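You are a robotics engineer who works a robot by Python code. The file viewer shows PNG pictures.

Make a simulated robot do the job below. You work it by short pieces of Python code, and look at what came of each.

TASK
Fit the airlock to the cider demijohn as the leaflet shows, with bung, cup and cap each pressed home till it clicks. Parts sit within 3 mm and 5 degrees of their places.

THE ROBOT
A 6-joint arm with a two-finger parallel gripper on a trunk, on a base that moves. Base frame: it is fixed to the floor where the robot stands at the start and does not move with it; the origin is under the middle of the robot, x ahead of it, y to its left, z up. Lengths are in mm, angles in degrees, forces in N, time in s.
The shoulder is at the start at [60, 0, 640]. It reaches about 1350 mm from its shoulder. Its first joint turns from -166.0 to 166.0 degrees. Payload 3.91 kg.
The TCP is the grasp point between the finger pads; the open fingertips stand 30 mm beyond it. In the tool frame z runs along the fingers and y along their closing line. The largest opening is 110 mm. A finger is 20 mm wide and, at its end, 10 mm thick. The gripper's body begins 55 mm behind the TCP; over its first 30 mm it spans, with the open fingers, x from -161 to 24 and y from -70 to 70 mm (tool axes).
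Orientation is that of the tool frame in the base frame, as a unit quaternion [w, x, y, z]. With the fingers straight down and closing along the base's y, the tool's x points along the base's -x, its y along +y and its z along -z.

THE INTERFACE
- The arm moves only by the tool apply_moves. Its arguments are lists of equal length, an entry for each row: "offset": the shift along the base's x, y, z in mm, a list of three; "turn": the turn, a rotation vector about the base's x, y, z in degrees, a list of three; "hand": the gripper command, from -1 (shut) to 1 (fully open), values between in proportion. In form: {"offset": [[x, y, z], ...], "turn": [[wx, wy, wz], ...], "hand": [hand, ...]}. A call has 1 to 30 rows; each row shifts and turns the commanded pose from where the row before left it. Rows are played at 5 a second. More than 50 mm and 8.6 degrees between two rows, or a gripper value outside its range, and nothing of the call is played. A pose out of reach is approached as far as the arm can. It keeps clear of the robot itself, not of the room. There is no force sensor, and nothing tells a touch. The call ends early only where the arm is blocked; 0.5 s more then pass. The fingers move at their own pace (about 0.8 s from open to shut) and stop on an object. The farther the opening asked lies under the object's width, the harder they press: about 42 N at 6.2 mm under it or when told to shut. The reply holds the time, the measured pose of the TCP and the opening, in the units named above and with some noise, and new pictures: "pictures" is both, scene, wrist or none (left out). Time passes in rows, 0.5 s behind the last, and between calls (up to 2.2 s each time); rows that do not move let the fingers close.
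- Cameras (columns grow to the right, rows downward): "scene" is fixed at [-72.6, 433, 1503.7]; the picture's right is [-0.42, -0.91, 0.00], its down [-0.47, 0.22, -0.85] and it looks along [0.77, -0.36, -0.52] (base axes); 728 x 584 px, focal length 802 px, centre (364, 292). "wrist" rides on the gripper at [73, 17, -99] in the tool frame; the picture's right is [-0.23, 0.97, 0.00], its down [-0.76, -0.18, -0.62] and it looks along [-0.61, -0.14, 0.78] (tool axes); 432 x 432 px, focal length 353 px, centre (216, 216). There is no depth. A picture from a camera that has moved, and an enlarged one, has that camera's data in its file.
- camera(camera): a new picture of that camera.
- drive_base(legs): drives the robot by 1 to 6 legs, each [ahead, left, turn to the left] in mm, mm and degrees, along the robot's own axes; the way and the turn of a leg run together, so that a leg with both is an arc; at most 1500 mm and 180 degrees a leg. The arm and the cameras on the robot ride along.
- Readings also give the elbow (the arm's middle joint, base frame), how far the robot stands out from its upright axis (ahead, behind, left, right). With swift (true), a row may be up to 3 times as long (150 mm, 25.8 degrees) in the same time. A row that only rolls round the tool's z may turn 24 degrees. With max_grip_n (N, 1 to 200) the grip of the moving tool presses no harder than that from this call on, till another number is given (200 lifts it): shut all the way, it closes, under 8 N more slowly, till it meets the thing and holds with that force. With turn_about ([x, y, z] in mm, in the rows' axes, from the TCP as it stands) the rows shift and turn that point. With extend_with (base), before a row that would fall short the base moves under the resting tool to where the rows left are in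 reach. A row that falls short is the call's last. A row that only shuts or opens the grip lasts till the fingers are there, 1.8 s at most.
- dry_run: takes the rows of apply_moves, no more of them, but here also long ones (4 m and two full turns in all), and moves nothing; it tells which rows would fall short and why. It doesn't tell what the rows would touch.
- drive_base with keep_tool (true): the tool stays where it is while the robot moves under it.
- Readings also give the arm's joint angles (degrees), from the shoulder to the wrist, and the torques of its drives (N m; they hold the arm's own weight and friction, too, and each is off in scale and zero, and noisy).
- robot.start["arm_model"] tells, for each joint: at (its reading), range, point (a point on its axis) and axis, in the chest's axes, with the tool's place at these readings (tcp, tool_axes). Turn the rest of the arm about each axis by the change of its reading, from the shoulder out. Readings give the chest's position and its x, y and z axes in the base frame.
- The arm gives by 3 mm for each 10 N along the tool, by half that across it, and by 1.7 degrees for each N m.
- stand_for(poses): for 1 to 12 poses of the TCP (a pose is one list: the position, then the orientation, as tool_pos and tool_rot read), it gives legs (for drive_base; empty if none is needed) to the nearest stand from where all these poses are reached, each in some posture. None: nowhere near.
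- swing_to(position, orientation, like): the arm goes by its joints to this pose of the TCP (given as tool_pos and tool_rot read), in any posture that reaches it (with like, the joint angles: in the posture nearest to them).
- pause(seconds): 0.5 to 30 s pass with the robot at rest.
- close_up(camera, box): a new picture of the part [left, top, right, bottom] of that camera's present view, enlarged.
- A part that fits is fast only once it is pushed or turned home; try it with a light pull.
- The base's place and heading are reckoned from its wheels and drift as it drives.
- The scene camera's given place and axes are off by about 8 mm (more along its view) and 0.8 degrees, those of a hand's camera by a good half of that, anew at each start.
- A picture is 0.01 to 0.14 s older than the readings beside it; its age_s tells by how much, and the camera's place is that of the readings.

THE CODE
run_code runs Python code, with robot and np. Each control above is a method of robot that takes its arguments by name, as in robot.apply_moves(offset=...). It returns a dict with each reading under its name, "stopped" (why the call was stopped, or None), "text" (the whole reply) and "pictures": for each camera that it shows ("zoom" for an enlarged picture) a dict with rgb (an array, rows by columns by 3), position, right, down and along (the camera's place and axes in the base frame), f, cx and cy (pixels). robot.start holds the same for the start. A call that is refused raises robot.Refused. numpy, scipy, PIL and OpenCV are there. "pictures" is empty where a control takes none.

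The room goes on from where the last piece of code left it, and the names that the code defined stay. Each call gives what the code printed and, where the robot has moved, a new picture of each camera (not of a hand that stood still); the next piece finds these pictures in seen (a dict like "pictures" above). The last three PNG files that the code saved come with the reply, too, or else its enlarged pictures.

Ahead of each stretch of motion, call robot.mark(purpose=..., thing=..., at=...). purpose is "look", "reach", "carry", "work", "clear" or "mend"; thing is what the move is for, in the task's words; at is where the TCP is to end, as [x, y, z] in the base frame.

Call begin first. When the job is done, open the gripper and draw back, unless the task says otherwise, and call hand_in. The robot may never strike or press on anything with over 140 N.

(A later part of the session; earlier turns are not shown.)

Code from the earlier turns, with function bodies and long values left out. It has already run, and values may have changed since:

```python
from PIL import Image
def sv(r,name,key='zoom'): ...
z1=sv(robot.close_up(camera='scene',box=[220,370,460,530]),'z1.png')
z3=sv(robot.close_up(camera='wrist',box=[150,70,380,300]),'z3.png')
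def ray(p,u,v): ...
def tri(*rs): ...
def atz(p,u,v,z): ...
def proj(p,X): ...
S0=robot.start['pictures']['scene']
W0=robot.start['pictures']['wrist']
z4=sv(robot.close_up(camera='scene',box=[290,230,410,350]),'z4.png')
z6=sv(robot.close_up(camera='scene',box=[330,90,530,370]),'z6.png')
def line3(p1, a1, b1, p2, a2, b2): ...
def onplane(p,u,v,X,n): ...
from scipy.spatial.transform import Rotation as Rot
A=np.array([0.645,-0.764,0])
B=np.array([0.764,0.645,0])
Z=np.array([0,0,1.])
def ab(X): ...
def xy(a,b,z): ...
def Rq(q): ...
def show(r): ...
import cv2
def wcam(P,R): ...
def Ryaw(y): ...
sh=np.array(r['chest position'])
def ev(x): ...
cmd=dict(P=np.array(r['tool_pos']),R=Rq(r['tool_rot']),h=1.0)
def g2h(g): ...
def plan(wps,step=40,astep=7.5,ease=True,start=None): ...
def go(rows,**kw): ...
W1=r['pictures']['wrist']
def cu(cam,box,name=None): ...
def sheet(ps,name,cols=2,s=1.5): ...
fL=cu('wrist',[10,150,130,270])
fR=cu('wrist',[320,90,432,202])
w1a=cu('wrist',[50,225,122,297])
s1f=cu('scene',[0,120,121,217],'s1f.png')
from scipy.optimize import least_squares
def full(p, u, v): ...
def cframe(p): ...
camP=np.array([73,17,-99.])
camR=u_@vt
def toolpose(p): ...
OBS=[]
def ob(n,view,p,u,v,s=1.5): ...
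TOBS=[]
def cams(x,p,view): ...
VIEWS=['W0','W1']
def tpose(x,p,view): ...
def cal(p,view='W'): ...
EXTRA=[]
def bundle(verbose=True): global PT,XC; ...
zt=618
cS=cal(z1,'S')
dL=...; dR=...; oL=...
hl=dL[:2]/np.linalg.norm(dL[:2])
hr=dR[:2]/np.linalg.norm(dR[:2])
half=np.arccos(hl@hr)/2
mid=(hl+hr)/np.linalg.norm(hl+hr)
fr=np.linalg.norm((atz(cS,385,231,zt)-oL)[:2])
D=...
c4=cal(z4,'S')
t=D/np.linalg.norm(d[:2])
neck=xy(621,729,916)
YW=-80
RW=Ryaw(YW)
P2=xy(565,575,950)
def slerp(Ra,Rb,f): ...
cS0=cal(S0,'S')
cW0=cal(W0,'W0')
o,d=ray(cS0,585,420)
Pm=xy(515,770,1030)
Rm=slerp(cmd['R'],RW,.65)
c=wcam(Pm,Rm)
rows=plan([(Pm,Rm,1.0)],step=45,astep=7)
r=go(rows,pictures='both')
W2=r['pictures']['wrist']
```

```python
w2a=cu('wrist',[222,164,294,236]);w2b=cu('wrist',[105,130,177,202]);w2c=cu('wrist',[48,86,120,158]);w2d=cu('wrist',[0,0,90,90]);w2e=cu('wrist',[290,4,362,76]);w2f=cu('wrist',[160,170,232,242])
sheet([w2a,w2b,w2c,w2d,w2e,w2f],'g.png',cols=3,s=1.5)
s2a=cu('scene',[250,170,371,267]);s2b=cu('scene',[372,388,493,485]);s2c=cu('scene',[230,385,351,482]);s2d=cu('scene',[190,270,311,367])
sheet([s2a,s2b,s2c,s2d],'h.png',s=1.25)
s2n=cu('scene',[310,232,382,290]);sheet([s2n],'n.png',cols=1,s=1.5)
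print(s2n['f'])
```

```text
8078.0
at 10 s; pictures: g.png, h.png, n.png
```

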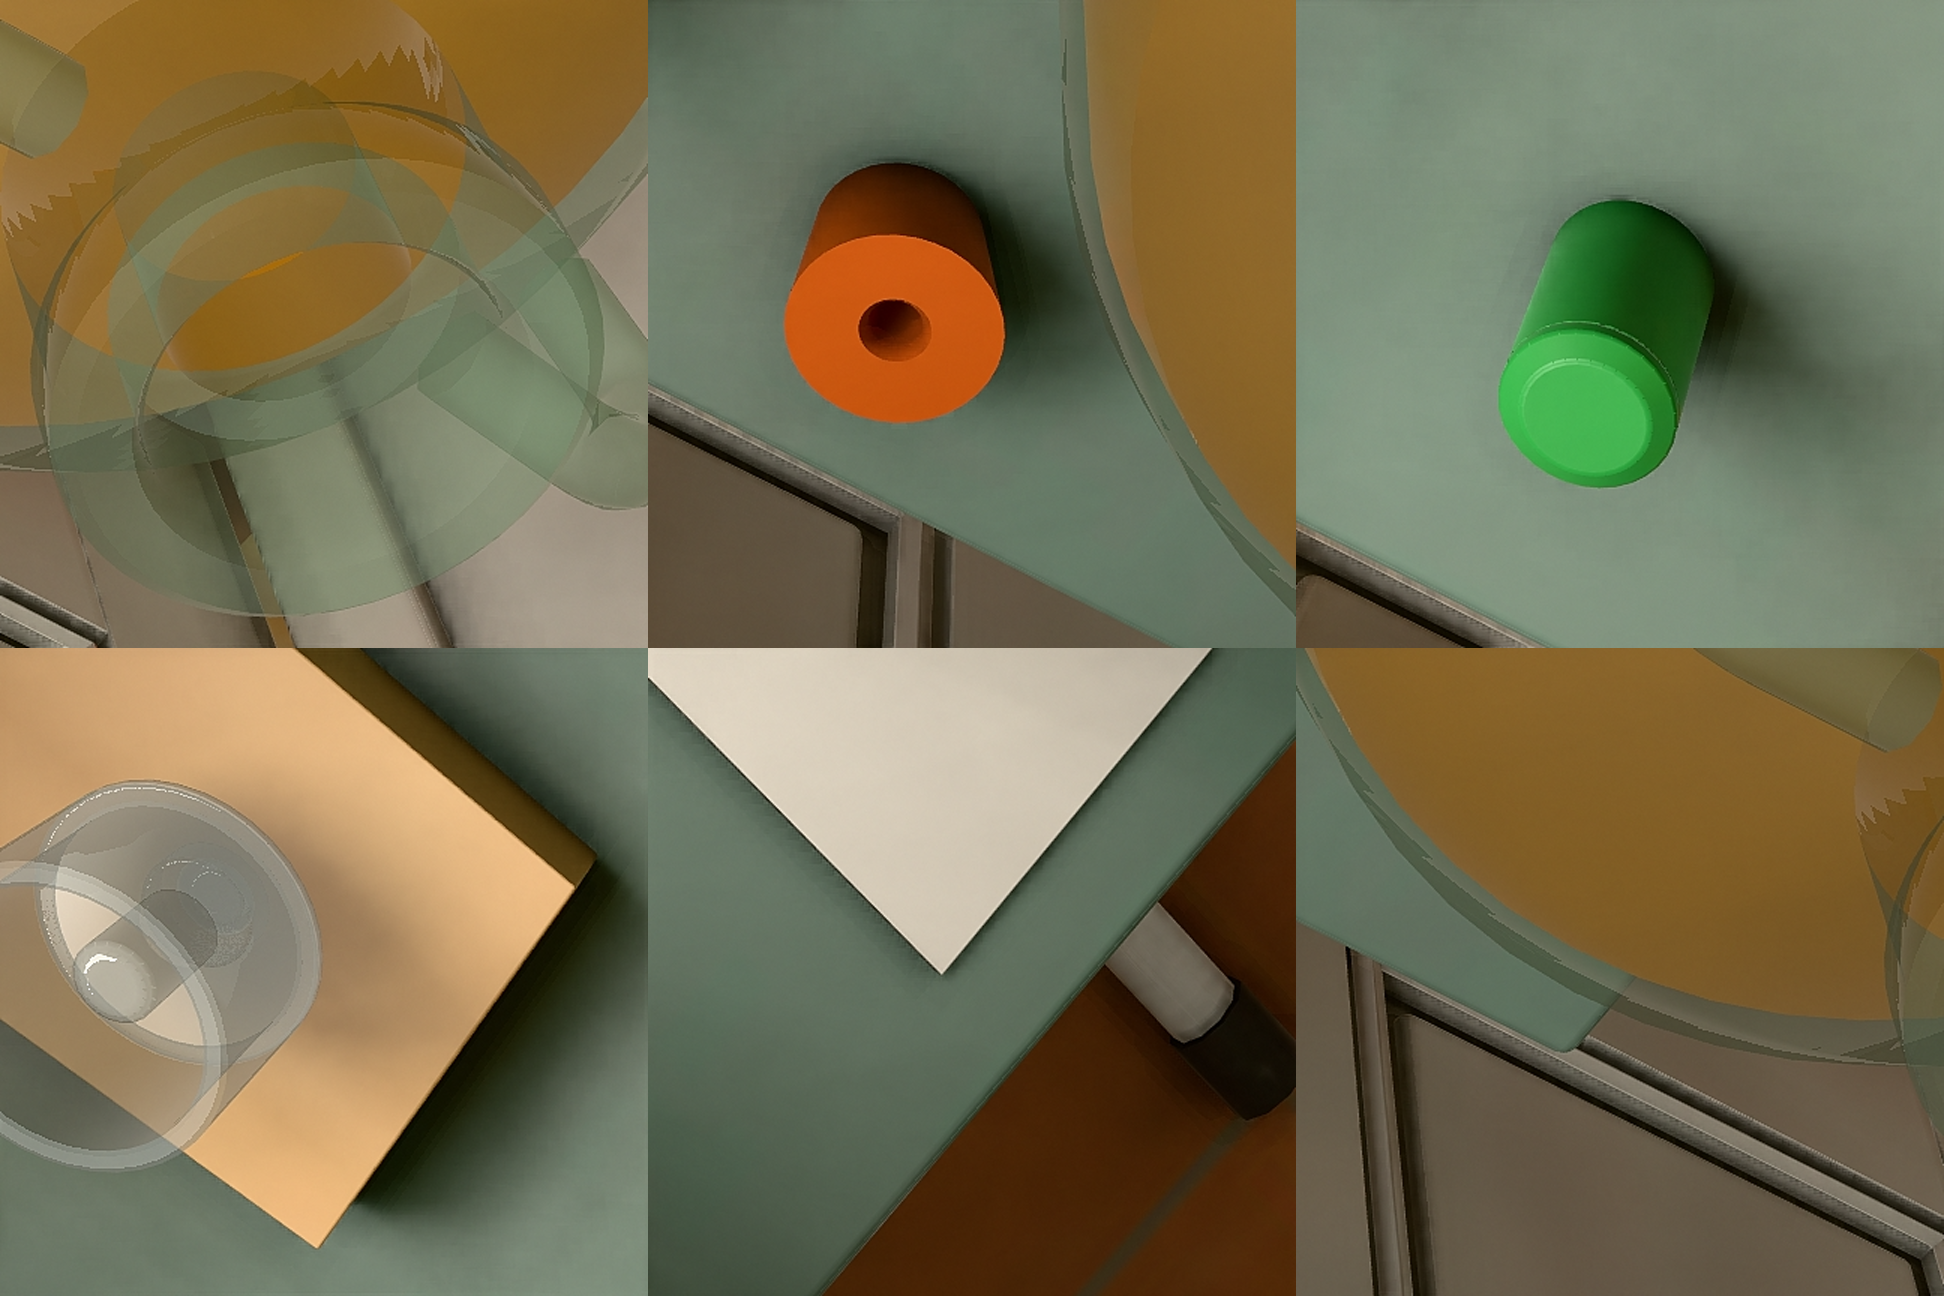

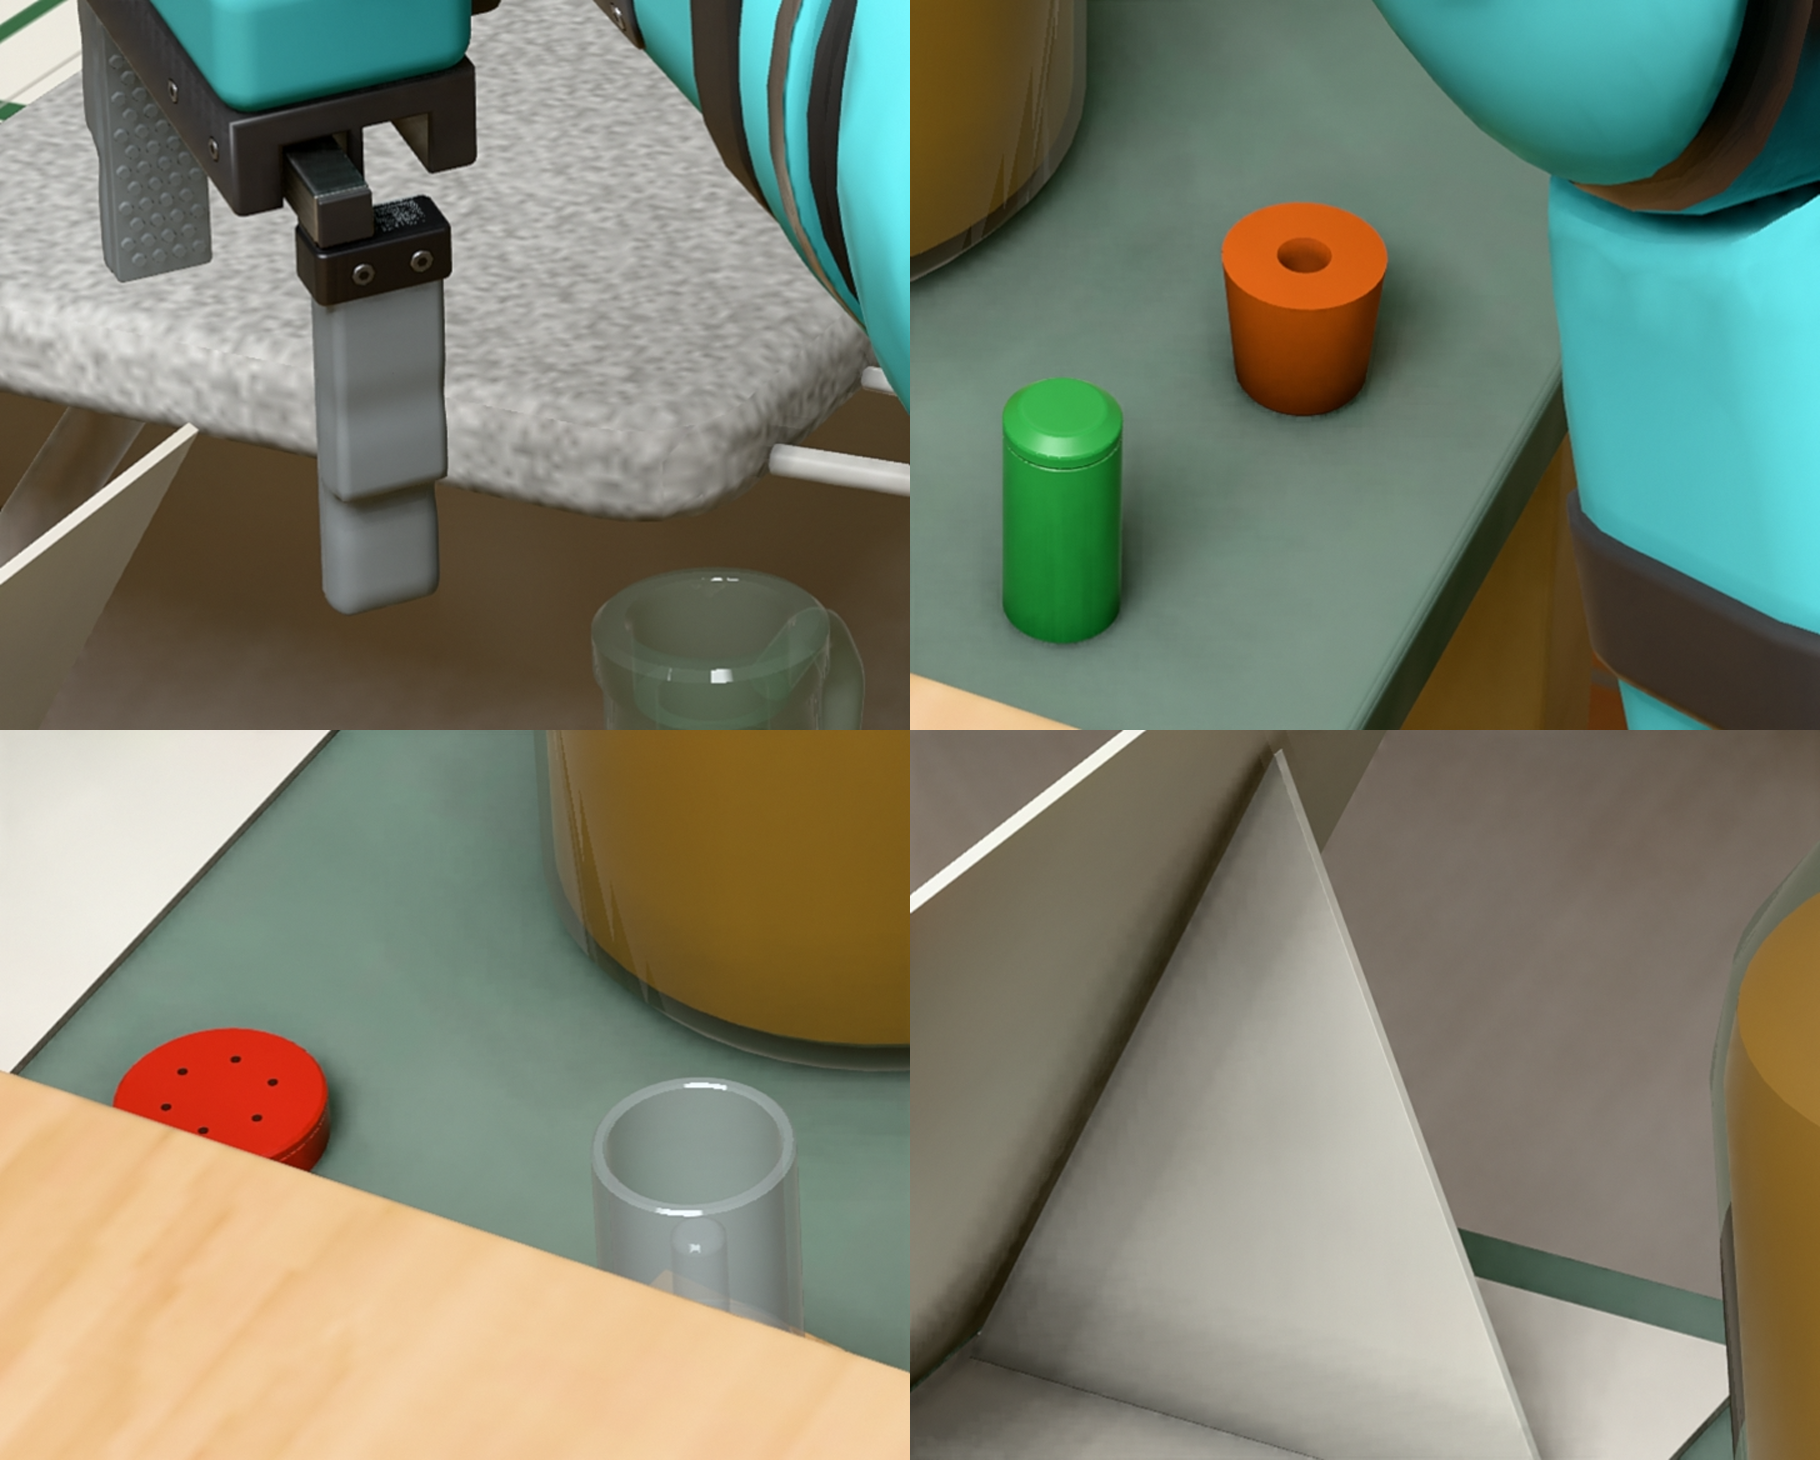

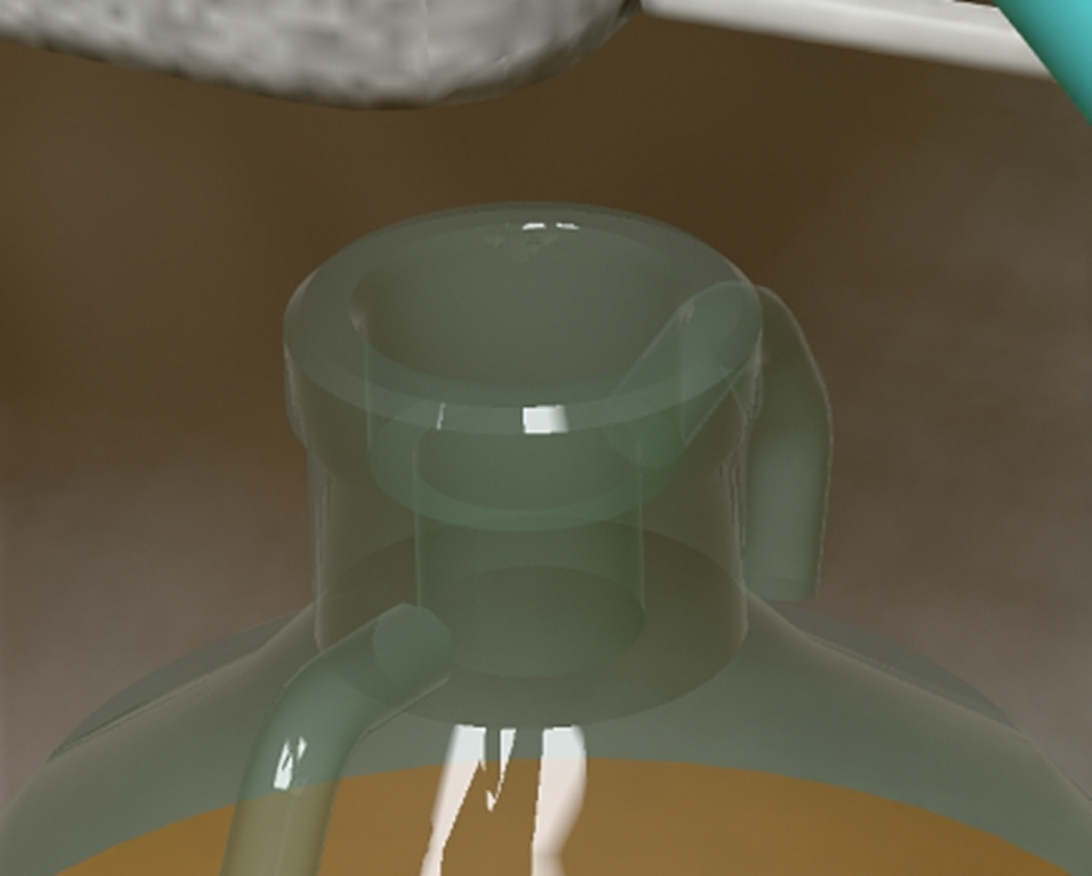

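```python
VIEWS.append('W2')
OBS[:]=[o for o in OBS if not (o[1]=='S' and o[0] in('bungtop','greentop','cuptop','captop'))]
ob('bungtop','S',s2b,(1304.5-910)/1.25,255.5/1.25);ob('bungtop','W2',w2b,(894.5-648)/1.5,330/1.5)
ob('greentop','S',s2b,(1062.5-910)/1.25,408/1.25,2);ob('greentop','W2',w2c,(1587-1296)/1.5,416/1.5)
ob('cuptop','S',s2c,694/1.25,(1146-730)/1.25);ob('captop','S',s2c,219.5/1.25,(1095-730)/1.25)
ob('blk++','W2',w2d,575/1.5,(887-648)/1.5);ob('blk+-','W2',w2d,318/1.5,(1247-648)/1.5)
ob('blk++b','W2',w2d,597/1.5,(856-648)/1.5,2);ob('blk++b','W1',w1a,475/1.5,140/1.5,2)
ob('tabc','W2',w2f,(1572-1296)/1.5,(1054-648)/1.5,3)
ob('neck','W2',w2a,325/1.5,408/1.5,8);ob('neck','S',s2n,522/1.5,310/1.5,5)
EXTRA.append(lambda pt:(pt['blk++'][:2]-pt['blk++b'][:2])/0.3)
EXTRA.append(lambda pt:(pt['tabc'][2]-pt['blk++b'][2])/1)
TOBS+= [(np.array([10,55,30.]),'W2',W2,s2a,119/1.25,282/1.25,.6),(np.array([-10,55,30.]),'W2',W2,s2a,212/1.25,263/1.25,.6),(np.array([0,-63,30.]),'W2',W2,s2a,386/1.25,604/1.25,1.2)]
bundle()
def overlay(p,view,circs,s=1.5,pts=()):
    c=cal(p,view);im=cv2.resize(p['rgb'],None,fx=s,fy=s,interpolation=cv2.INTER_CUBIC)
    for C,rad,*col in circs:
        col=col[0] if col else (255,0,255)
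        for t in np.linspace(0,2*np.pi,48,endpoint=False):
            u=proj(c,np.array(C)+rad*np.array([np.cos(t),np.sin(t),0]))*s
            cv2.circle(im,(int(round(u[0]-.5)),int(round(u[1]-.5))),1,col,-1)
    for X in pts:
        u=proj(c,X)*s;cv2.drawMarker(im,(int(u[0]),int(u[1])),(0,255,255),cv2.MARKER_CROSS,12,1)
    return im
n=PT['neck']
cs=[(n,18),(n-Z*2,24.8,(0,255,255)),(n-Z*17,16.5,(255,255,0)),(n-Z*17,11.8,(255,0,0))]
sheet([overlay(w2a,'W2',cs,2),overlay(s2n,'S',cs)],'g.png',s=1)
```

```text
bungtop W0 [0.3 0.1] mm [0.2 0.1]
greentop W0 [ 0.2 -0.1] mm [ 0.2 -0.1]
cuptop W0 [0.6 0.7] mm [0.3 0.3]
captop W0 [-0.1 -0.2] mm [-0.1 -0.1]
tabc S [-0.1 -0.4] mm [-0.2 -0.6]
tabc W0 [-0.7  1.6] mm [-1.2  2.9]
leafR S [1.5 0.3] mm [1.1 0.2]
leafR W1 [-0.3 -0.6] mm [-0.1 -0.2]
leafL S [-0.2 -1.4] mm [-0.1 -0.8]
leafL W1 [-0.2  0.1] mm [-0.  0.]
blk++ W0 [-0.9 -0.1] mm [-0.5 -0.1]
blk++ W1 [0.7 0.3] mm [0.2 0.1]
blk+- W0 [ 0.8 -0.9] mm [ 0.4 -0.4]
blk+- W1 [-2.6  1.8] mm [-0.9  0.6]
bungtop S [ 0.4 -0.1] mm [ 0.1 -0. ]
bungtop W2 [-0.  -0.2] mm [-0. -0.]
greentop S [ 0.2 -0.1] mm [ 0.1 -0. ]
greentop W2 [0.1 0. ] mm [0. 0.]
cuptop S [0.4 0.3] mm [0.1 0.1]
captop S [-0.1 -0.1] mm [-0. -0.]
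blk++ W2 [-0.3  0. ] mm [-0.1  0. ]
blk+- W2 [1.1 0.1] mm [0.3 0. ]
blk++b W2 [-0.1 -1.1] mm [-0.  -0.3]
blk++b W1 [-0.3 -0.3] mm [-0.1 -0.1]
tabc W2 [-1.9 -1. ] mm [-0.6 -0.3]
neck W2 [1. 3.] mm [0.1 0.4]
neck S [-1.   1.1] mm [-0.2  0.2]
finger [ 10. -55.  30.] [-0.1 -0.2]
finger [-10. -55.  30.] [0.2 0.5]
finger [10. 55. 30.] [-0.  -0.2]
finger [-10.  55.  30.] [-0.2  0.1]
tool in scene W0 [ 10. -55.  30.] [-0.5  1. ]
tool in scene W0 [-10. -55.  30.] [-0.6 -0.8]
tool in scene W0 [10. 55. 30.] [1.  0.2]
tool in scene W1 [  0. -63.  30.] [-1.4 -2.6]
tool in scene W2 [10. 55. 30.] [-0.3  0.4]
tool in scene W2 [-10.  55.  30.] [ 0.2 -0.1]
tool in scene W2 [  0. -63.  30.] [-0.1 -0.8]
wrist [-1.9  1.7 -3. ] [0.18, 0.02, -0.24] scene [0.3 6.  1.4] [0.16, -1.11, -0.12] drift [ 2.4  0.2 -0. ] cost 16.857548224203725
blk++ [817.6 109.2 649.3] ab [443.9 695.1 649.3] sd [1.1 1.  1.9]
blk++b [817.6 109.1 622.3] ab [444.  695.  622.3] sd [1.1 1.  2.3]
blk+- [750.7  67.8 649.3] ab [432.4 617.3 649.3] sd [1.2 1.1 1.9]
bungtop [811.5 -74.8 656.3] ab [580.6 571.8 656.3] sd [1.1 1.3 1.9]
captop [930.6 169.9 631.6] ab [470.4 820.6 631.6] sd [2.8 1.1 3. ]
cuptop [763.7 122.4 729.6] ab [399.1 662.5 729.6] sd [1.7 1.1 1.9]
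greentop [771.2   4.6 675.2] ab [493.9 592.2 675.2] sd [1.1 1.1 1.7]
leafL [889.6 366.3 883.5] ab [293.9 915.9 883.5] sd [0.9 0.8 1.1]
leafR [1154.4   41.7  883.7] ab [712.7 908.8 883.7] sd [1.2 1.6 1.2]
neck [949.9   0.1 920.1] ab [612.6 725.8 920.1] sd [1.3 1.2 1.4]
tabc [ 865.2 -220.2  621.9] ab [726.3 519.  621.9] sd [1.6 2.1 2.4]
at 10 s; pictures: none, as the robot has not moved
```

View /workdir/runs/start0/g.png

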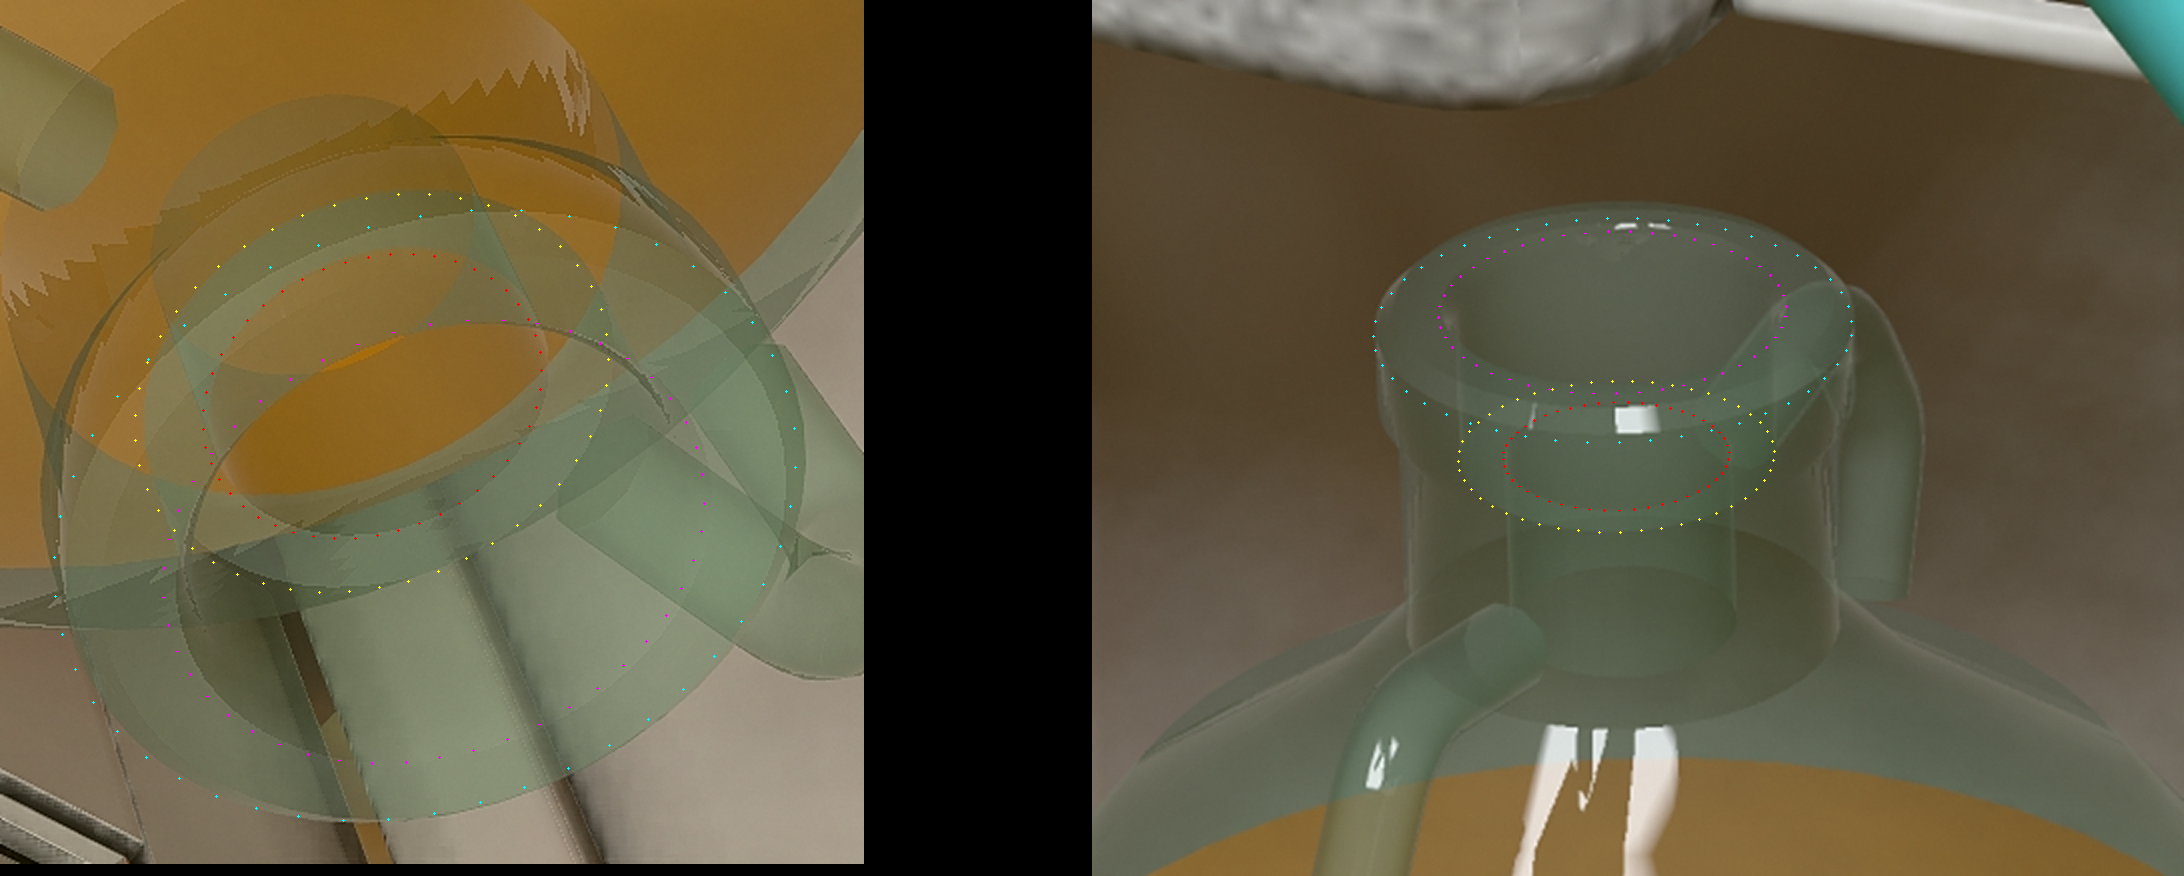

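```python
ZT=622
def boxpts(lo,hi,n=(3,3,3)): return np.array(np.meshgrid(*[np.linspace(l,h,k) for l,h,k in zip(lo,hi,n)])).reshape(3,-1).T
def handpts(gap):
    g=gap/2
    d=dict(fing=np.vstack([boxpts((-10,s*g,-5),(10,s*(g+10),30),(2,2,3)) for s in(1,-1)]+[boxpts((-11,s*g,-60),(11,s*(g+15),5),(2,2,4)) for s in(1,-1)]),
      body=boxpts((-24,-56,-105),(24,56,-55),(3,9,3)),cam=boxpts((60,0,-125),(102,38,-85)),box=boxpts((-161,-55,-170),(-40,55,-55),(6,5,4)),
      wrist=np.array([[55*np.cos(t),55*np.sin(t),z] for t in np.arange(0,6.28,.4) for z in(-150,-190,-230,-250)]))
    return d
def sdbox(Q,lo,hi):
    lo=np.array(lo);hi=np.array(hi);q=np.abs(Q-(lo+hi)/2)-(hi-lo)/2
    return np.linalg.norm(np.maximum(q,0),axis=1)+np.minimum(q.max(1),0)
def sdcyl(X,c,rad,z0,z1):
    q=np.c_[np.linalg.norm(X[:,:2]-c[:2],axis=1)-rad,np.abs(X[:,2]-(z0+z1)/2)-(z1-z0)/2]
    return np.linalg.norm(np.maximum(q,0),axis=1)+np.minimum(q.max(1),0)
DYN={}
def obst(X):
    Q=np.c_[X@A,X@B,X[:,2]];n=PT['neck']
    d=dict(jar=np.minimum.reduce([sdcyl(X,n,82.5,ZT,845),sdcyl(X,n,68,ZT,897),sdcyl(X,n,25,ZT,921)]),
      counter=sdbox(Q,(-600,448,740),(278,2000,822)),tray=sdbox(Q,(-300,870,800),(280,1400,870)),door=sdbox(Q,(325,250,0),(1250,303,2000)),knob=sdbox(Q,(355,200,875),(420,372,935)),
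      iron=np.minimum(sdbox(Q,(740,770,800),(1150,2200,900)),sdbox(Q,(770,630,800),(1100,800,890))),block=sdbox(Q,(355,615,ZT),(445,707,650)))
    # leaflet: slab from the top edge down to its foot
    t=np.array([912-1065,884-622.]);L=np.linalg.norm(t);t/=L;rel=Q[:,1:]-[1065,622]
    d['leaf']=sdbox(np.c_[Q[:,0],rel@t,rel@[t[1],-t[0]]],(290,0,-4),(720,L,4))
    d['strut']=np.minimum(sdbox(Q,(335,890,ZT),(375,1060,700)),sdbox(Q,(335,925,ZT),(375,1060,820)))
    for k,(c,rad,z0,z1) in DYN.items(): d[k]=sdcyl(X,c,rad,z0,z1)
    return d
def armpts(P,R):
    w=P-R.apply([0,0,205]);v=w-sh;D=np.linalg.norm(v);h=np.r_[v[:2],0];h/=np.linalg.norm(h)
    el=np.arcsin(v[2]/D)+np.arccos(np.clip((595.4**2+D*D-547.5**2)/(2*595.4*D),-1,1));e=sh+595.4*(h*np.cos(el)+Z*np.sin(el));lat=np.cross(Z,h)
    return dict(fore=(np.array([e+(w-e)*f+Z*30*np.sin(np.pi*f) for f in np.linspace(0,1,15)]),52),upper=(np.array([sh+(e-sh)*f for f in np.linspace(0.1,1,15)]),62),elbow=(np.array([e+lat*s for s in(-25,0,25)]),62)),D
def check(rows,start=None,skip=()):
    s=start or cmd;P,R=s['P'].copy(),s['R'];best={};Dm=0
    for i,(o,t,h) in enumerate(zip(rows['offset'],rows['turn'],rows['hand'])):
        for f in (.5,1):
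            Pp=P+f*np.array(o);Rp=Rot.from_rotvec(f*np.radians(t))*R
            parts={k:(Pp+Rp.apply(v),0) for k,v in handpts((h+1)*55).items()};ap,D=armpts(Pp,Rp);parts.update(ap);Dm=max(Dm,D)
            for k,(X,rad) in parts.items():
                for n,d in obst(X).items():
                    if n in skip: continue
                    m=d.min()-rad
                    if m<best.get((k,n),(1e9,))[0]:best[(k,n)]=(round(float(m),1),i)
        P,R=Pp,Rp
    print(len(rows['hand']),'rows; reach',round(Dm),sorted([(v,k) for k,v in best.items()])[:7])
def bez(pts,n=12):
    pts=[np.array(p,float) for p in pts];out=[]
    for t in np.linspace(0,1,n+1)[1:]:
        q=pts
        while len(q)>1:q=[q[i]*(1-t)+q[i+1]*t for i in range(len(q)-1)]
        out.append(q[0])
    return out
def curve(pts,R1,h1,n=12,start=None,rspan=(0,1),hspan=(0,1)):
    s=start or cmd;ps=bez(pts,n);out=[]
    for i,p in enumerate(ps):
        t=(i+1)/n;fr=np.clip((t-rspan[0])/(rspan[1]-rspan[0]),0,1);fh=np.clip((t-hspan[0])/(hspan[1]-hspan[0]),0,1)
        out.append((p,slerp(s['R'],R1,fr),s['h']+(h1-s['h'])*fh))
    return out
DYN['cup']=(PT['cuptop'],20,650,730);DYN['float']=(PT['greentop'],12.5,ZT,676)
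bt=PT['bungtop'];up=lambda X,z:np.array([X[0],X[1],z],float)
print(toolpose(W2)[0]-cmd['P'],np.array(r['tool_pos'])-cmd['P'],np.degrees((Rq(r['tool_rot'])*cmd['R'].inv()).as_rotvec()))
wps=curve([cmd['P'],up(bt,1010),up(bt,860)],RW,g2h(62),rspan=(0,.8))+[(up(bt,715),RW,g2h(62))]
rows=plan(wps,step=42);check(rows);print(robot.dry_run(**rows)['text'])
check(plan([(up(bt,674),RW,g2h(62))],start=dict(P=up(bt,715),R=RW,h=g2h(62))),start=dict(P=up(bt,715),R=RW,h=g2h(62)))
```

```text
[-1.4  0.8 -0.2] [-1.2  1.   0. ] [-0.2  0.  -0.3]
12 rows; reach 992 [((14.3, 11), ('body', 'jar')), ((26.9, 5), ('fing', 'jar')), ((28.3, 11), ('wrist', 'jar')), ((29.3, 11), ('cam', 'jar')), ((33.6, 10), ('fore', 'door')), ((40.3, 11), ('fore', 'jar')), ((47.7, 11), ('box', 'jar'))]
every row is in reach
2 rows; reach 802 [((14.3, 1), ('body', 'jar')), ((20.0, 1), ('wrist', 'jar')), ((27.8, 0), ('fing', 'jar')), ((29.3, 1), ('cam', 'jar')), ((30.2, 1), ('fore', 'jar')), ((33.9, 1), ('fore', 'door')), ((47.7, 1), ('box', 'jar'))]
at 10 s; pictures: scene, wrist
```

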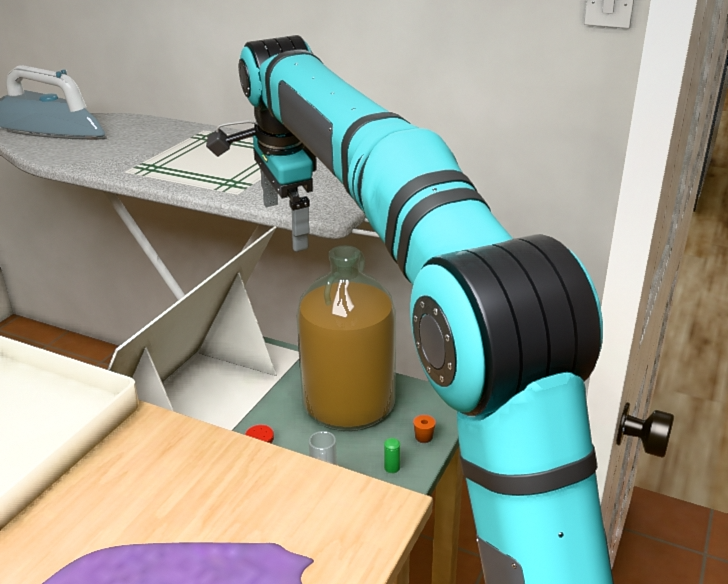

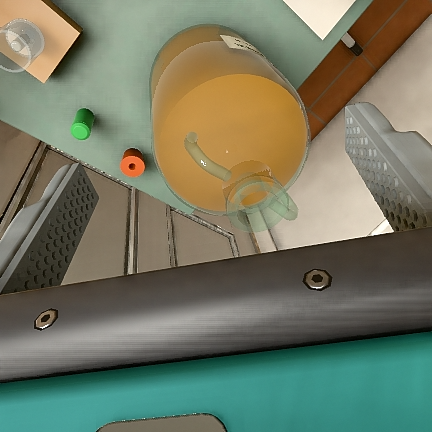

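```python
cmd['P']=cmd['P']+np.array([-1.0,0.7,0]);cmd['R']=Rot.from_rotvec(np.radians([-.15,.03,-.25]))*cmd['R']
wps=curve([cmd['P'],up(bt,1010),up(bt,860)],RW,g2h(62),rspan=(0,.8))+[(up(bt,718),RW,g2h(62))]
rows=plan(wps,step=34)
r=go(rows,pictures='both');show(r)
W3=r['pictures']['wrist'];S3=r['pictures']['scene']
def perr(W):
    P,R=toolpose(W);print('cam-derived',P,'err',P-cmd['P'],np.degrees((Rot.from_matrix(R)*cmd['R'].inv()).as_rotvec()).round(2).tolist(),'| read err',np.array(r['tool_pos'])-cmd['P'],np.degrees((Rq(r['tool_rot'])*cmd['R'].inv()).as_rotvec()).round(2).tolist())
perr(W3)
def around(cam,p,view,X,w,off=(0,0)):
    u=proj(cal(p,view),X)+off;h=w if cam=='wrist' else w*584/728;Wm,Hm=(432,432) if cam=='wrist' else (728,584)
    l=np.clip(u[0]-w/2,0,Wm-w);t=np.clip(u[1]-h/2,0,Hm-h)
    return cu(cam,[l,t,l+w,t+h])
w3a=around('wrist',W3,'W',bt,130);s3a=around('scene',S3,'S',bt+Z*25,121)
sheet([overlay(w3a,'W',[(bt,18.3),(bt,5.5),(up(bt,ZT),14.6)],2),overlay(s3a,'S',[(bt,18.3),(up(bt,ZT),14.6)],1.5)],'g.png',s=1)
```

```text
stopped None
time 14.1
tool_pos [809.7, -77.4, 717.1]
tool_rot [0.0, 0.643, 0.766, 0.001]
finger_gap 61.6
joint angles [56.9, 21.4, 0.0, 100.4, 0.1, 57.9, 63.1]
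joint torques [0.91, -41.07, 0.13, -20.68, -0.46, 0.09, -0.02]
elbow [338.2, 64.1, 1174.7]
robot x, y, heading [41.8, 105.7, 39.8]
cam-derived [809.2 -78.  715.2] err [-2.3 -3.2 -2.8] [0.06, -0.07, -0.03] | read err [-1.8 -2.6 -0.9] [0.09, -0.07, -0.02]
at 14 s; pictures: scene, wrist
```

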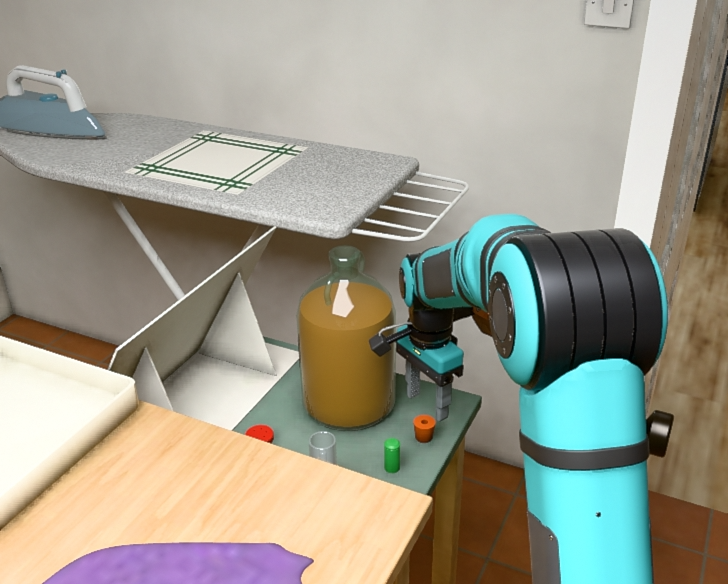

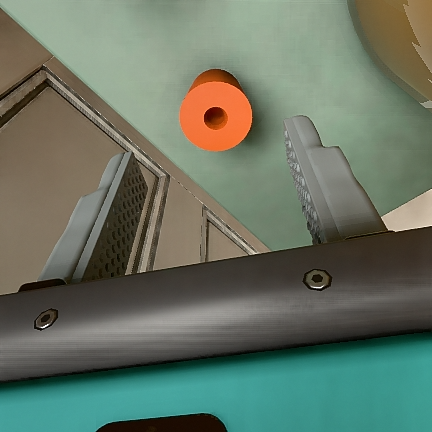

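View /workdir/runs/start0/g.png

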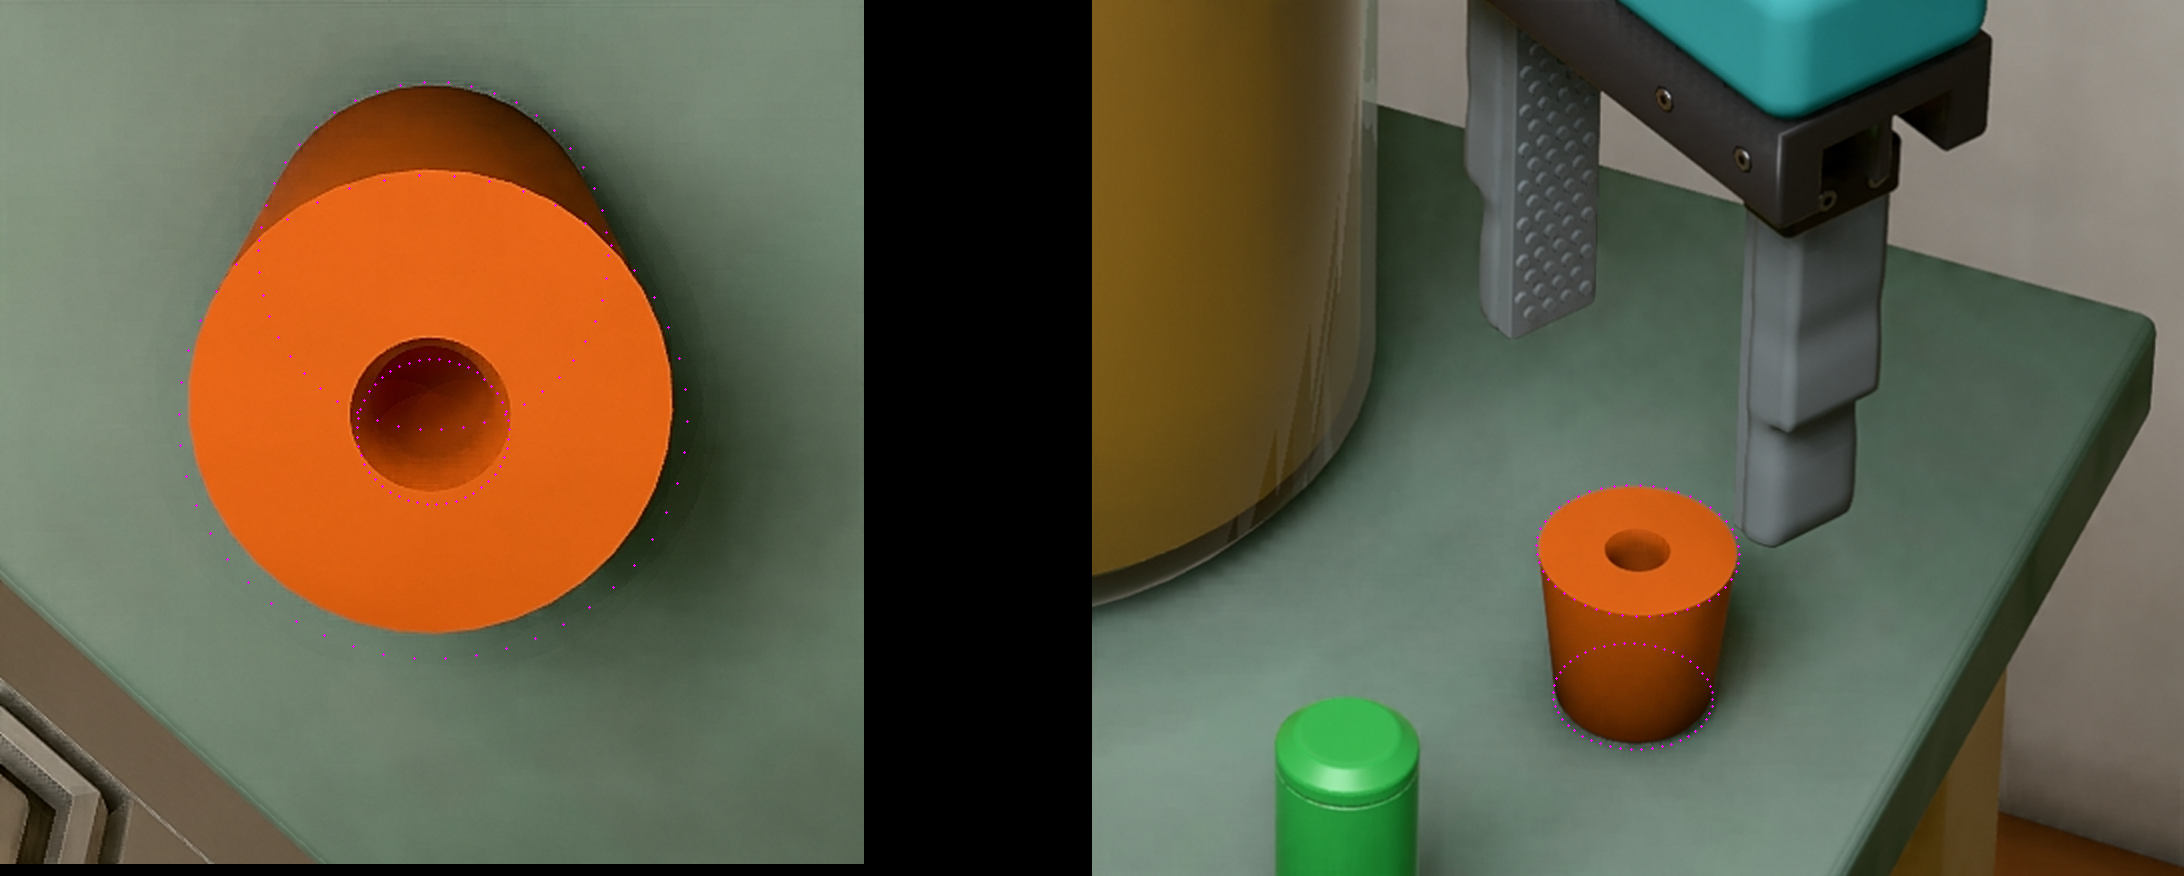

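```python
for k,p in seen.items(): print(k,p['position'])
print(toolpose(seen['wrist'])[0],toolpose(w3a)[0],toolpose(W3)[0])
f3L=cu('wrist',[90,135,162,207]);f3R=cu('wrist',[262,100,334,172])
sheet([f3L,f3R],'f.png',s=2)
```

```text
scene [ -72.6  433.  1503.7]
wrist [813.2  -3.3 814.3]
[809.2 -78.  715.2] [809.2 -78.  715.2] [809.2 -78.  715.2]
at 14 s; pictures: f.png
```

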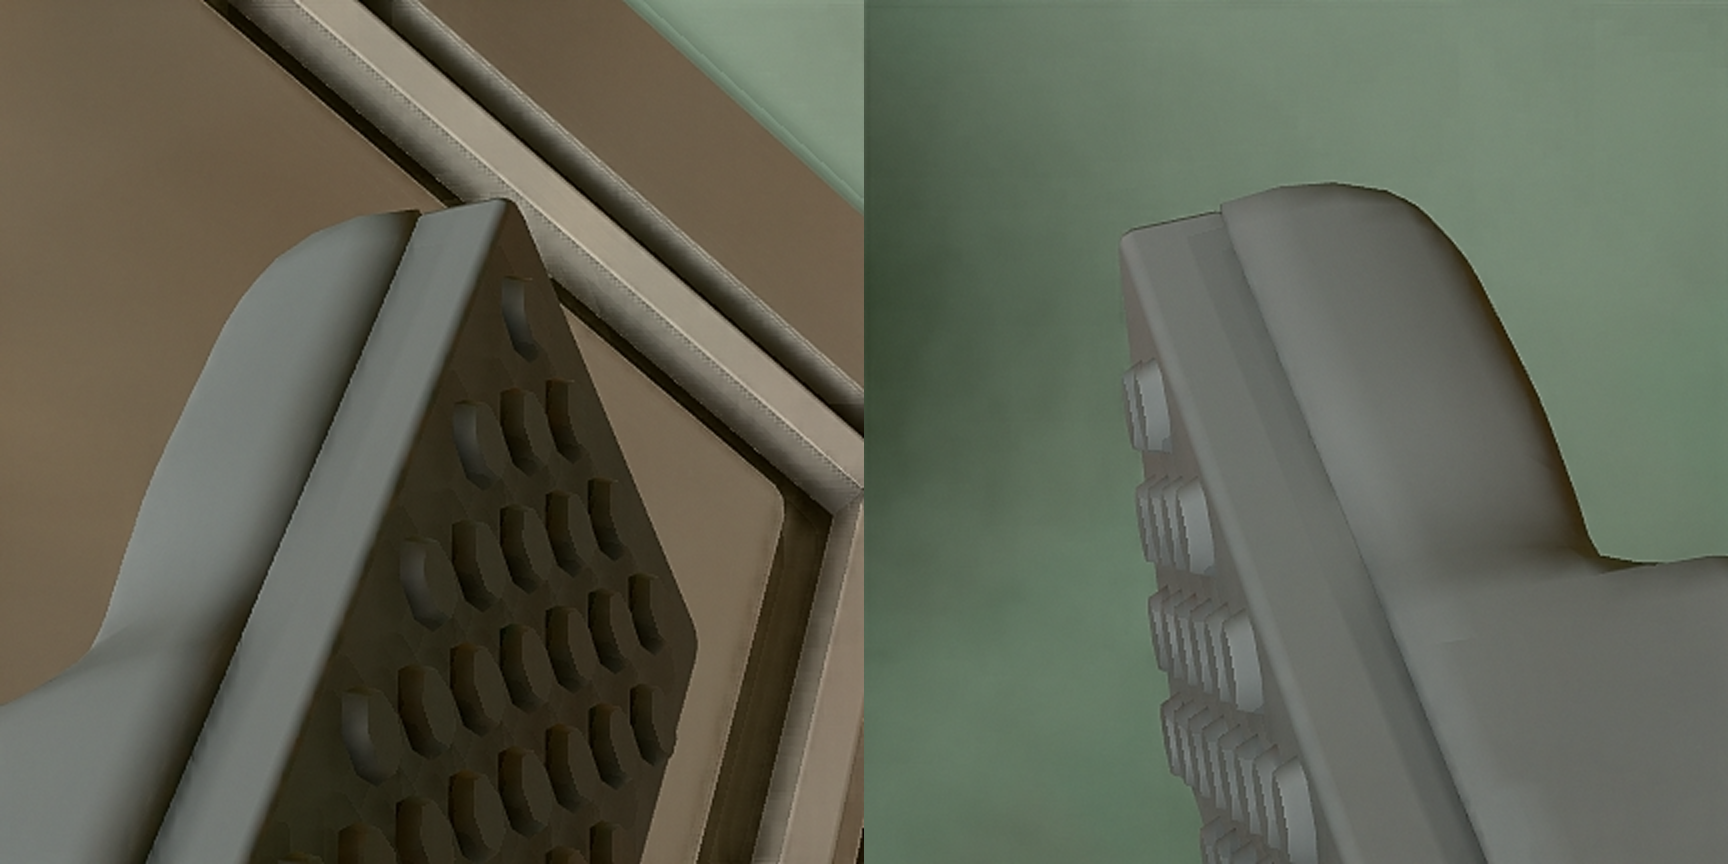

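```python
def edgepts(p,view,C,rad,chan,win=14,n=60,angs=None,sign=-1,minstep=12):
    c=cal(p,view);im=cv2.GaussianBlur(chan(p['rgb'].astype(np.float32)),(0,0),0.8);out=[];c0=proj(c,C)
    for t in (np.linspace(0,2*np.pi,n,endpoint=False) if angs is None else np.radians(angs)):
        e=np.array([np.cos(t),np.sin(t),0]);u=proj(c,C+rad*e);u2=proj(c,C+rad*np.array([np.cos(t+.01),np.sin(t+.01),0]))
        tg=u2-u;nv=np.array([tg[1],-tg[0]]);nv/=np.linalg.norm(nv)
        if nv@(u-c0)<0:nv=-nv
        s=np.arange(-win,win+.01,.25);q=u+s[:,None]*nv
        if q.min()<1 or q[:,0].max()>im.shape[1]-2 or q[:,1].max()>im.shape[0]-2: continue
        v=cv2.remap(im,(q[:,0]-.5).astype(np.float32)[None],(q[:,1]-.5).astype(np.float32)[None],cv2.INTER_LINEAR)[0]
        g=(v[6:]-v[:-6])*sign if sign else np.abs(v[6:]-v[:-6]);i=np.argmax(g)
        if g[i]>minstep: out.append(q[i+3])
    return np.array(out)
def fitcirc(p,view,pts,z):
    c=cal(p,view);X=np.array([atz(c,u,v,z) for u,v in pts])[:,:2]
    s=least_squares(lambda x:np.linalg.norm(X-x[:2],axis=1)-x[2],np.r_[X.mean(0),15],loss='cauchy',f_scale=.15)
    return s.x,np.median(np.abs(s.fun))
red=lambda a:a[...,0]
for nm,p,view,win in (('W3',w3a,'W',18),('W2',w2b,'W2',8),('W0',z3,'W0',4),('S',s2b,'S',6),('S',s3a,'S',6)):
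    pts=edgepts(p,view,bt,18,red,win);x,e=fitcirc(p,view,pts,bt[2]);print(nm,len(pts),x.round(2).tolist(),e,'centre px',proj(cal(p,view),np.r_[x[:2],bt[2]]))
```

```text
W3 60 [811.4, -73.51, 17.36] 0.01879638621132962 centre px [215.2 208.2]
W2 60 [811.57, -75.0, 17.9] 0.03117062291309125 centre px [164.7 220.4]
W0 60 [812.2, -75.05, 17.92] 0.09553727290082037 centre px [ 43.3 222.8]
S 60 [811.72, -74.77, 17.96] 0.043579455496770336 centre px [315.5 204. ]
S 60 [811.72, -74.75, 17.97] 0.050854589236916325 centre px [363.5 366.5]
at 14 s; pictures: none, as the robot has not moved
```

```python
VIEWS.append('W3')
OBS[:]=[o for o in OBS if o[0]!='bungtop']
ROBS=[] # (name, view, picture, edge points, radius key, dz)
for view,p,win in (('W3',w3a,18),('W2',w2b,8),('W0',z3,4),('S',s2b,6)):
    pts=edgepts(p,view,bt,18,red,win);x,e=fitcirc(p,view,pts,bt[2]);c=cal(p,view);C=np.r_[x[:2],bt[2]]
    ROBS.append(('bungtop',view,p,np.array([proj(c,C+x[2]*np.array([np.cos(t),np.sin(t),0])) for t in np.arange(6)*np.pi/3]),'rb',0))
    ob('bungtop',view,p,*proj(c,C),5)
FOBS=[((1,-1,109.7),full(fL,507/2,89/2)),((-1,-1,109.7),full(fL,644/2,347/2)),((1,1,109.7),full(fR,193/2,128/2)),
      ((1,-1,61.6),full(f3L,513/2,196/2)),((-1,-1,61.6),full(f3L,699/2,641/2)),((1,1,61.6),full(f3R,(1118-864)/2,233/2))]
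TOBS+=[(np.array([10,31.3,30.]),'W3',W3,s3a,(1513-1092)/1.5,339/1.5,.4),(np.array([-10,31.3,30.]),'W3',W3,s3a,(1595-1092)/1.5,302/1.5,.4),(np.array([10,-31.3,30.]),'W3',W3,s3a,(1735-1092)/1.5,528/1.5,.6)]
PAR=dict(rb=(18,.1),delta=(0.4,.3),hw=(10,.2))
def bundle(verbose=True):
    global XC,PT,PV
    names=sorted({o[0] for o in OBS});n0=15+6*len(VIEWS);pk=list(PAR);n1=n0+3*len(names)
    x0=np.zeros(n1+len(pk));x0[n1:]=[PAR[k][0] for k in pk]
    for i,n in enumerate(names): x0[n0+3*i:n0+3*i+3]=PT[n] if n in PT else tri(*[ray(cal(o[2],o[1] if o[1] in VIEWS[:(len(XC)-15)//6] or o[1]=='S' else 'W'),o[3],o[4]) for o in OBS if o[0]==n])[0]
    sig=np.r_[[3]*3,[.35]*3,[7]*3,[.6]*3,3,3,.4,([1.0]*3+[.1]*3)*len(VIEWS)]
    def res(x,det=False):
        pv=dict(zip(pk,x[n1:]));o_=[x[:n0]/sig,[(pv[k]-PAR[k][0])/PAR[k][1] for k in pk]];pt={n:x[n0+3*i:n0+3*i+3] for i,n in enumerate(names)};cc={}
        def cm(p,view):
            if view not in cc: cc[view]=cams(x,p,view)
            return cc[view]
        for n,view,p,u,v,s in OBS:
            o,M=cm(p,view);q=M@(pt[n]-o);e=(q[:2]/q[2]-full(p,u,v))*p['f'];o_.append(e/s)
            if det and np.abs(e/s).max()>1: print(n,view,e,'mm',e*q[2]/p['f'])
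        for n,view,p,pts,k,dz in ROBS:
            o,M=cm(p,view);d=np.c_[(pts[:,0]-p['cx'])/p['f'],(pts[:,1]-p['cy'])/p['f'],np.ones(len(pts))]@M
            t=(pt[n][2]+dz-o[2])/d[:,2];X=o+d*t[:,None];e=np.linalg.norm(X[:,:2]-pt[n][:2],axis=1)-pv[k];o_.append(e/(0.06+0.4*t/p['f']))
            if det: print('circle',n,view,e.round(2).tolist())
        Mw=camR@Rot.from_rotvec(np.radians(x[3:6])).as_matrix().T
        for (sx,sy,g),nn in FOBS:
            X=np.array([sx*pv['hw'],sy*(g/2+pv['delta']),30]);q=Mw@(X-camP-x[:3]);e=(q[:2]/q[2]-nn)*q[2];o_.append(e/0.2)
            if det: print('finger',X,e.round(2).tolist())
        for X,view,pw,ps,u,v,s in TOBS:
            P,R=tpose(x,pw,view);o,M=cm(ps,'S');q=M@(P+R@X-o);e=(q[:2]/q[2]-full(ps,u,v))*q[2];o_.append(e/s)
            if det: print('tool in scene',view,X,e)
        for f in EXTRA: o_.append(np.atleast_1d(f(pt)))
        return np.concatenate(o_)
    s=least_squares(res,x0,loss='soft_l1',f_scale=2,x_scale='jac');XC=s.x[:n0];PV=dict(zip(pk,s.x[n1:].round(2)))
    PT={n:s.x[n0+3*i:n0+3*i+3] for i,n in enumerate(names)}
    sd=np.sqrt(np.diag(np.linalg.inv(s.jac.T@s.jac)))
    if verbose: res(s.x,True)
    print('wrist',XC[:3],XC[3:6].round(2).tolist(),'scene',XC[6:9],XC[9:12].round(2).tolist(),'drift',XC[12:15],'cost',s.cost,PV)
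    for i,v in enumerate(VIEWS): print(v,XC[15+6*i:18+6*i],XC[18+6*i:21+6*i].round(2).tolist())
    for i,n in enumerate(names): print(n,PT[n],'ab',ab(PT[n]),'sd',sd[n0+3*i:n0+3*i+3])
bundle()
P,R=tpose(XC,W3,'W3');print('tool',P,'cmd',cmd['P'],'bung - tool',PT['bungtop']-P)
```

```text
Traceback (most recent call last):
  File "code21", line 3, in edgepts
    c=cal(p,view);im=cv2.GaussianBlur(chan(p['rgb'].astype(np.float32)),(0,0),0.8);out=[];c0=proj(c,C)
  File "code12", line 37, in cal
    o,M=cams(XC,p,view);q=dict(p);q.update(position=o,right=M[0],down=M[1],along=M[2]);return q
        ~~~~^^^^^^^^^^^
  File "code12", line 26, in cams
    P,R=tpose(x,p,view)
        ~~~~~^^^^^^^^^^
  File "code12", line 32, in tpose
    i=15+6*VIEWS.index(view);P=P+x[i:i+3];R=Rot.from_rotvec(np.radians(x[i+3:i+6])).as_matrix()@R
                               ~^~~~~~~~~
ValueError: operands could not be broadcast together with shapes (3,) (0,)
at 14 s; pictures: none, as the robot has not moved
```

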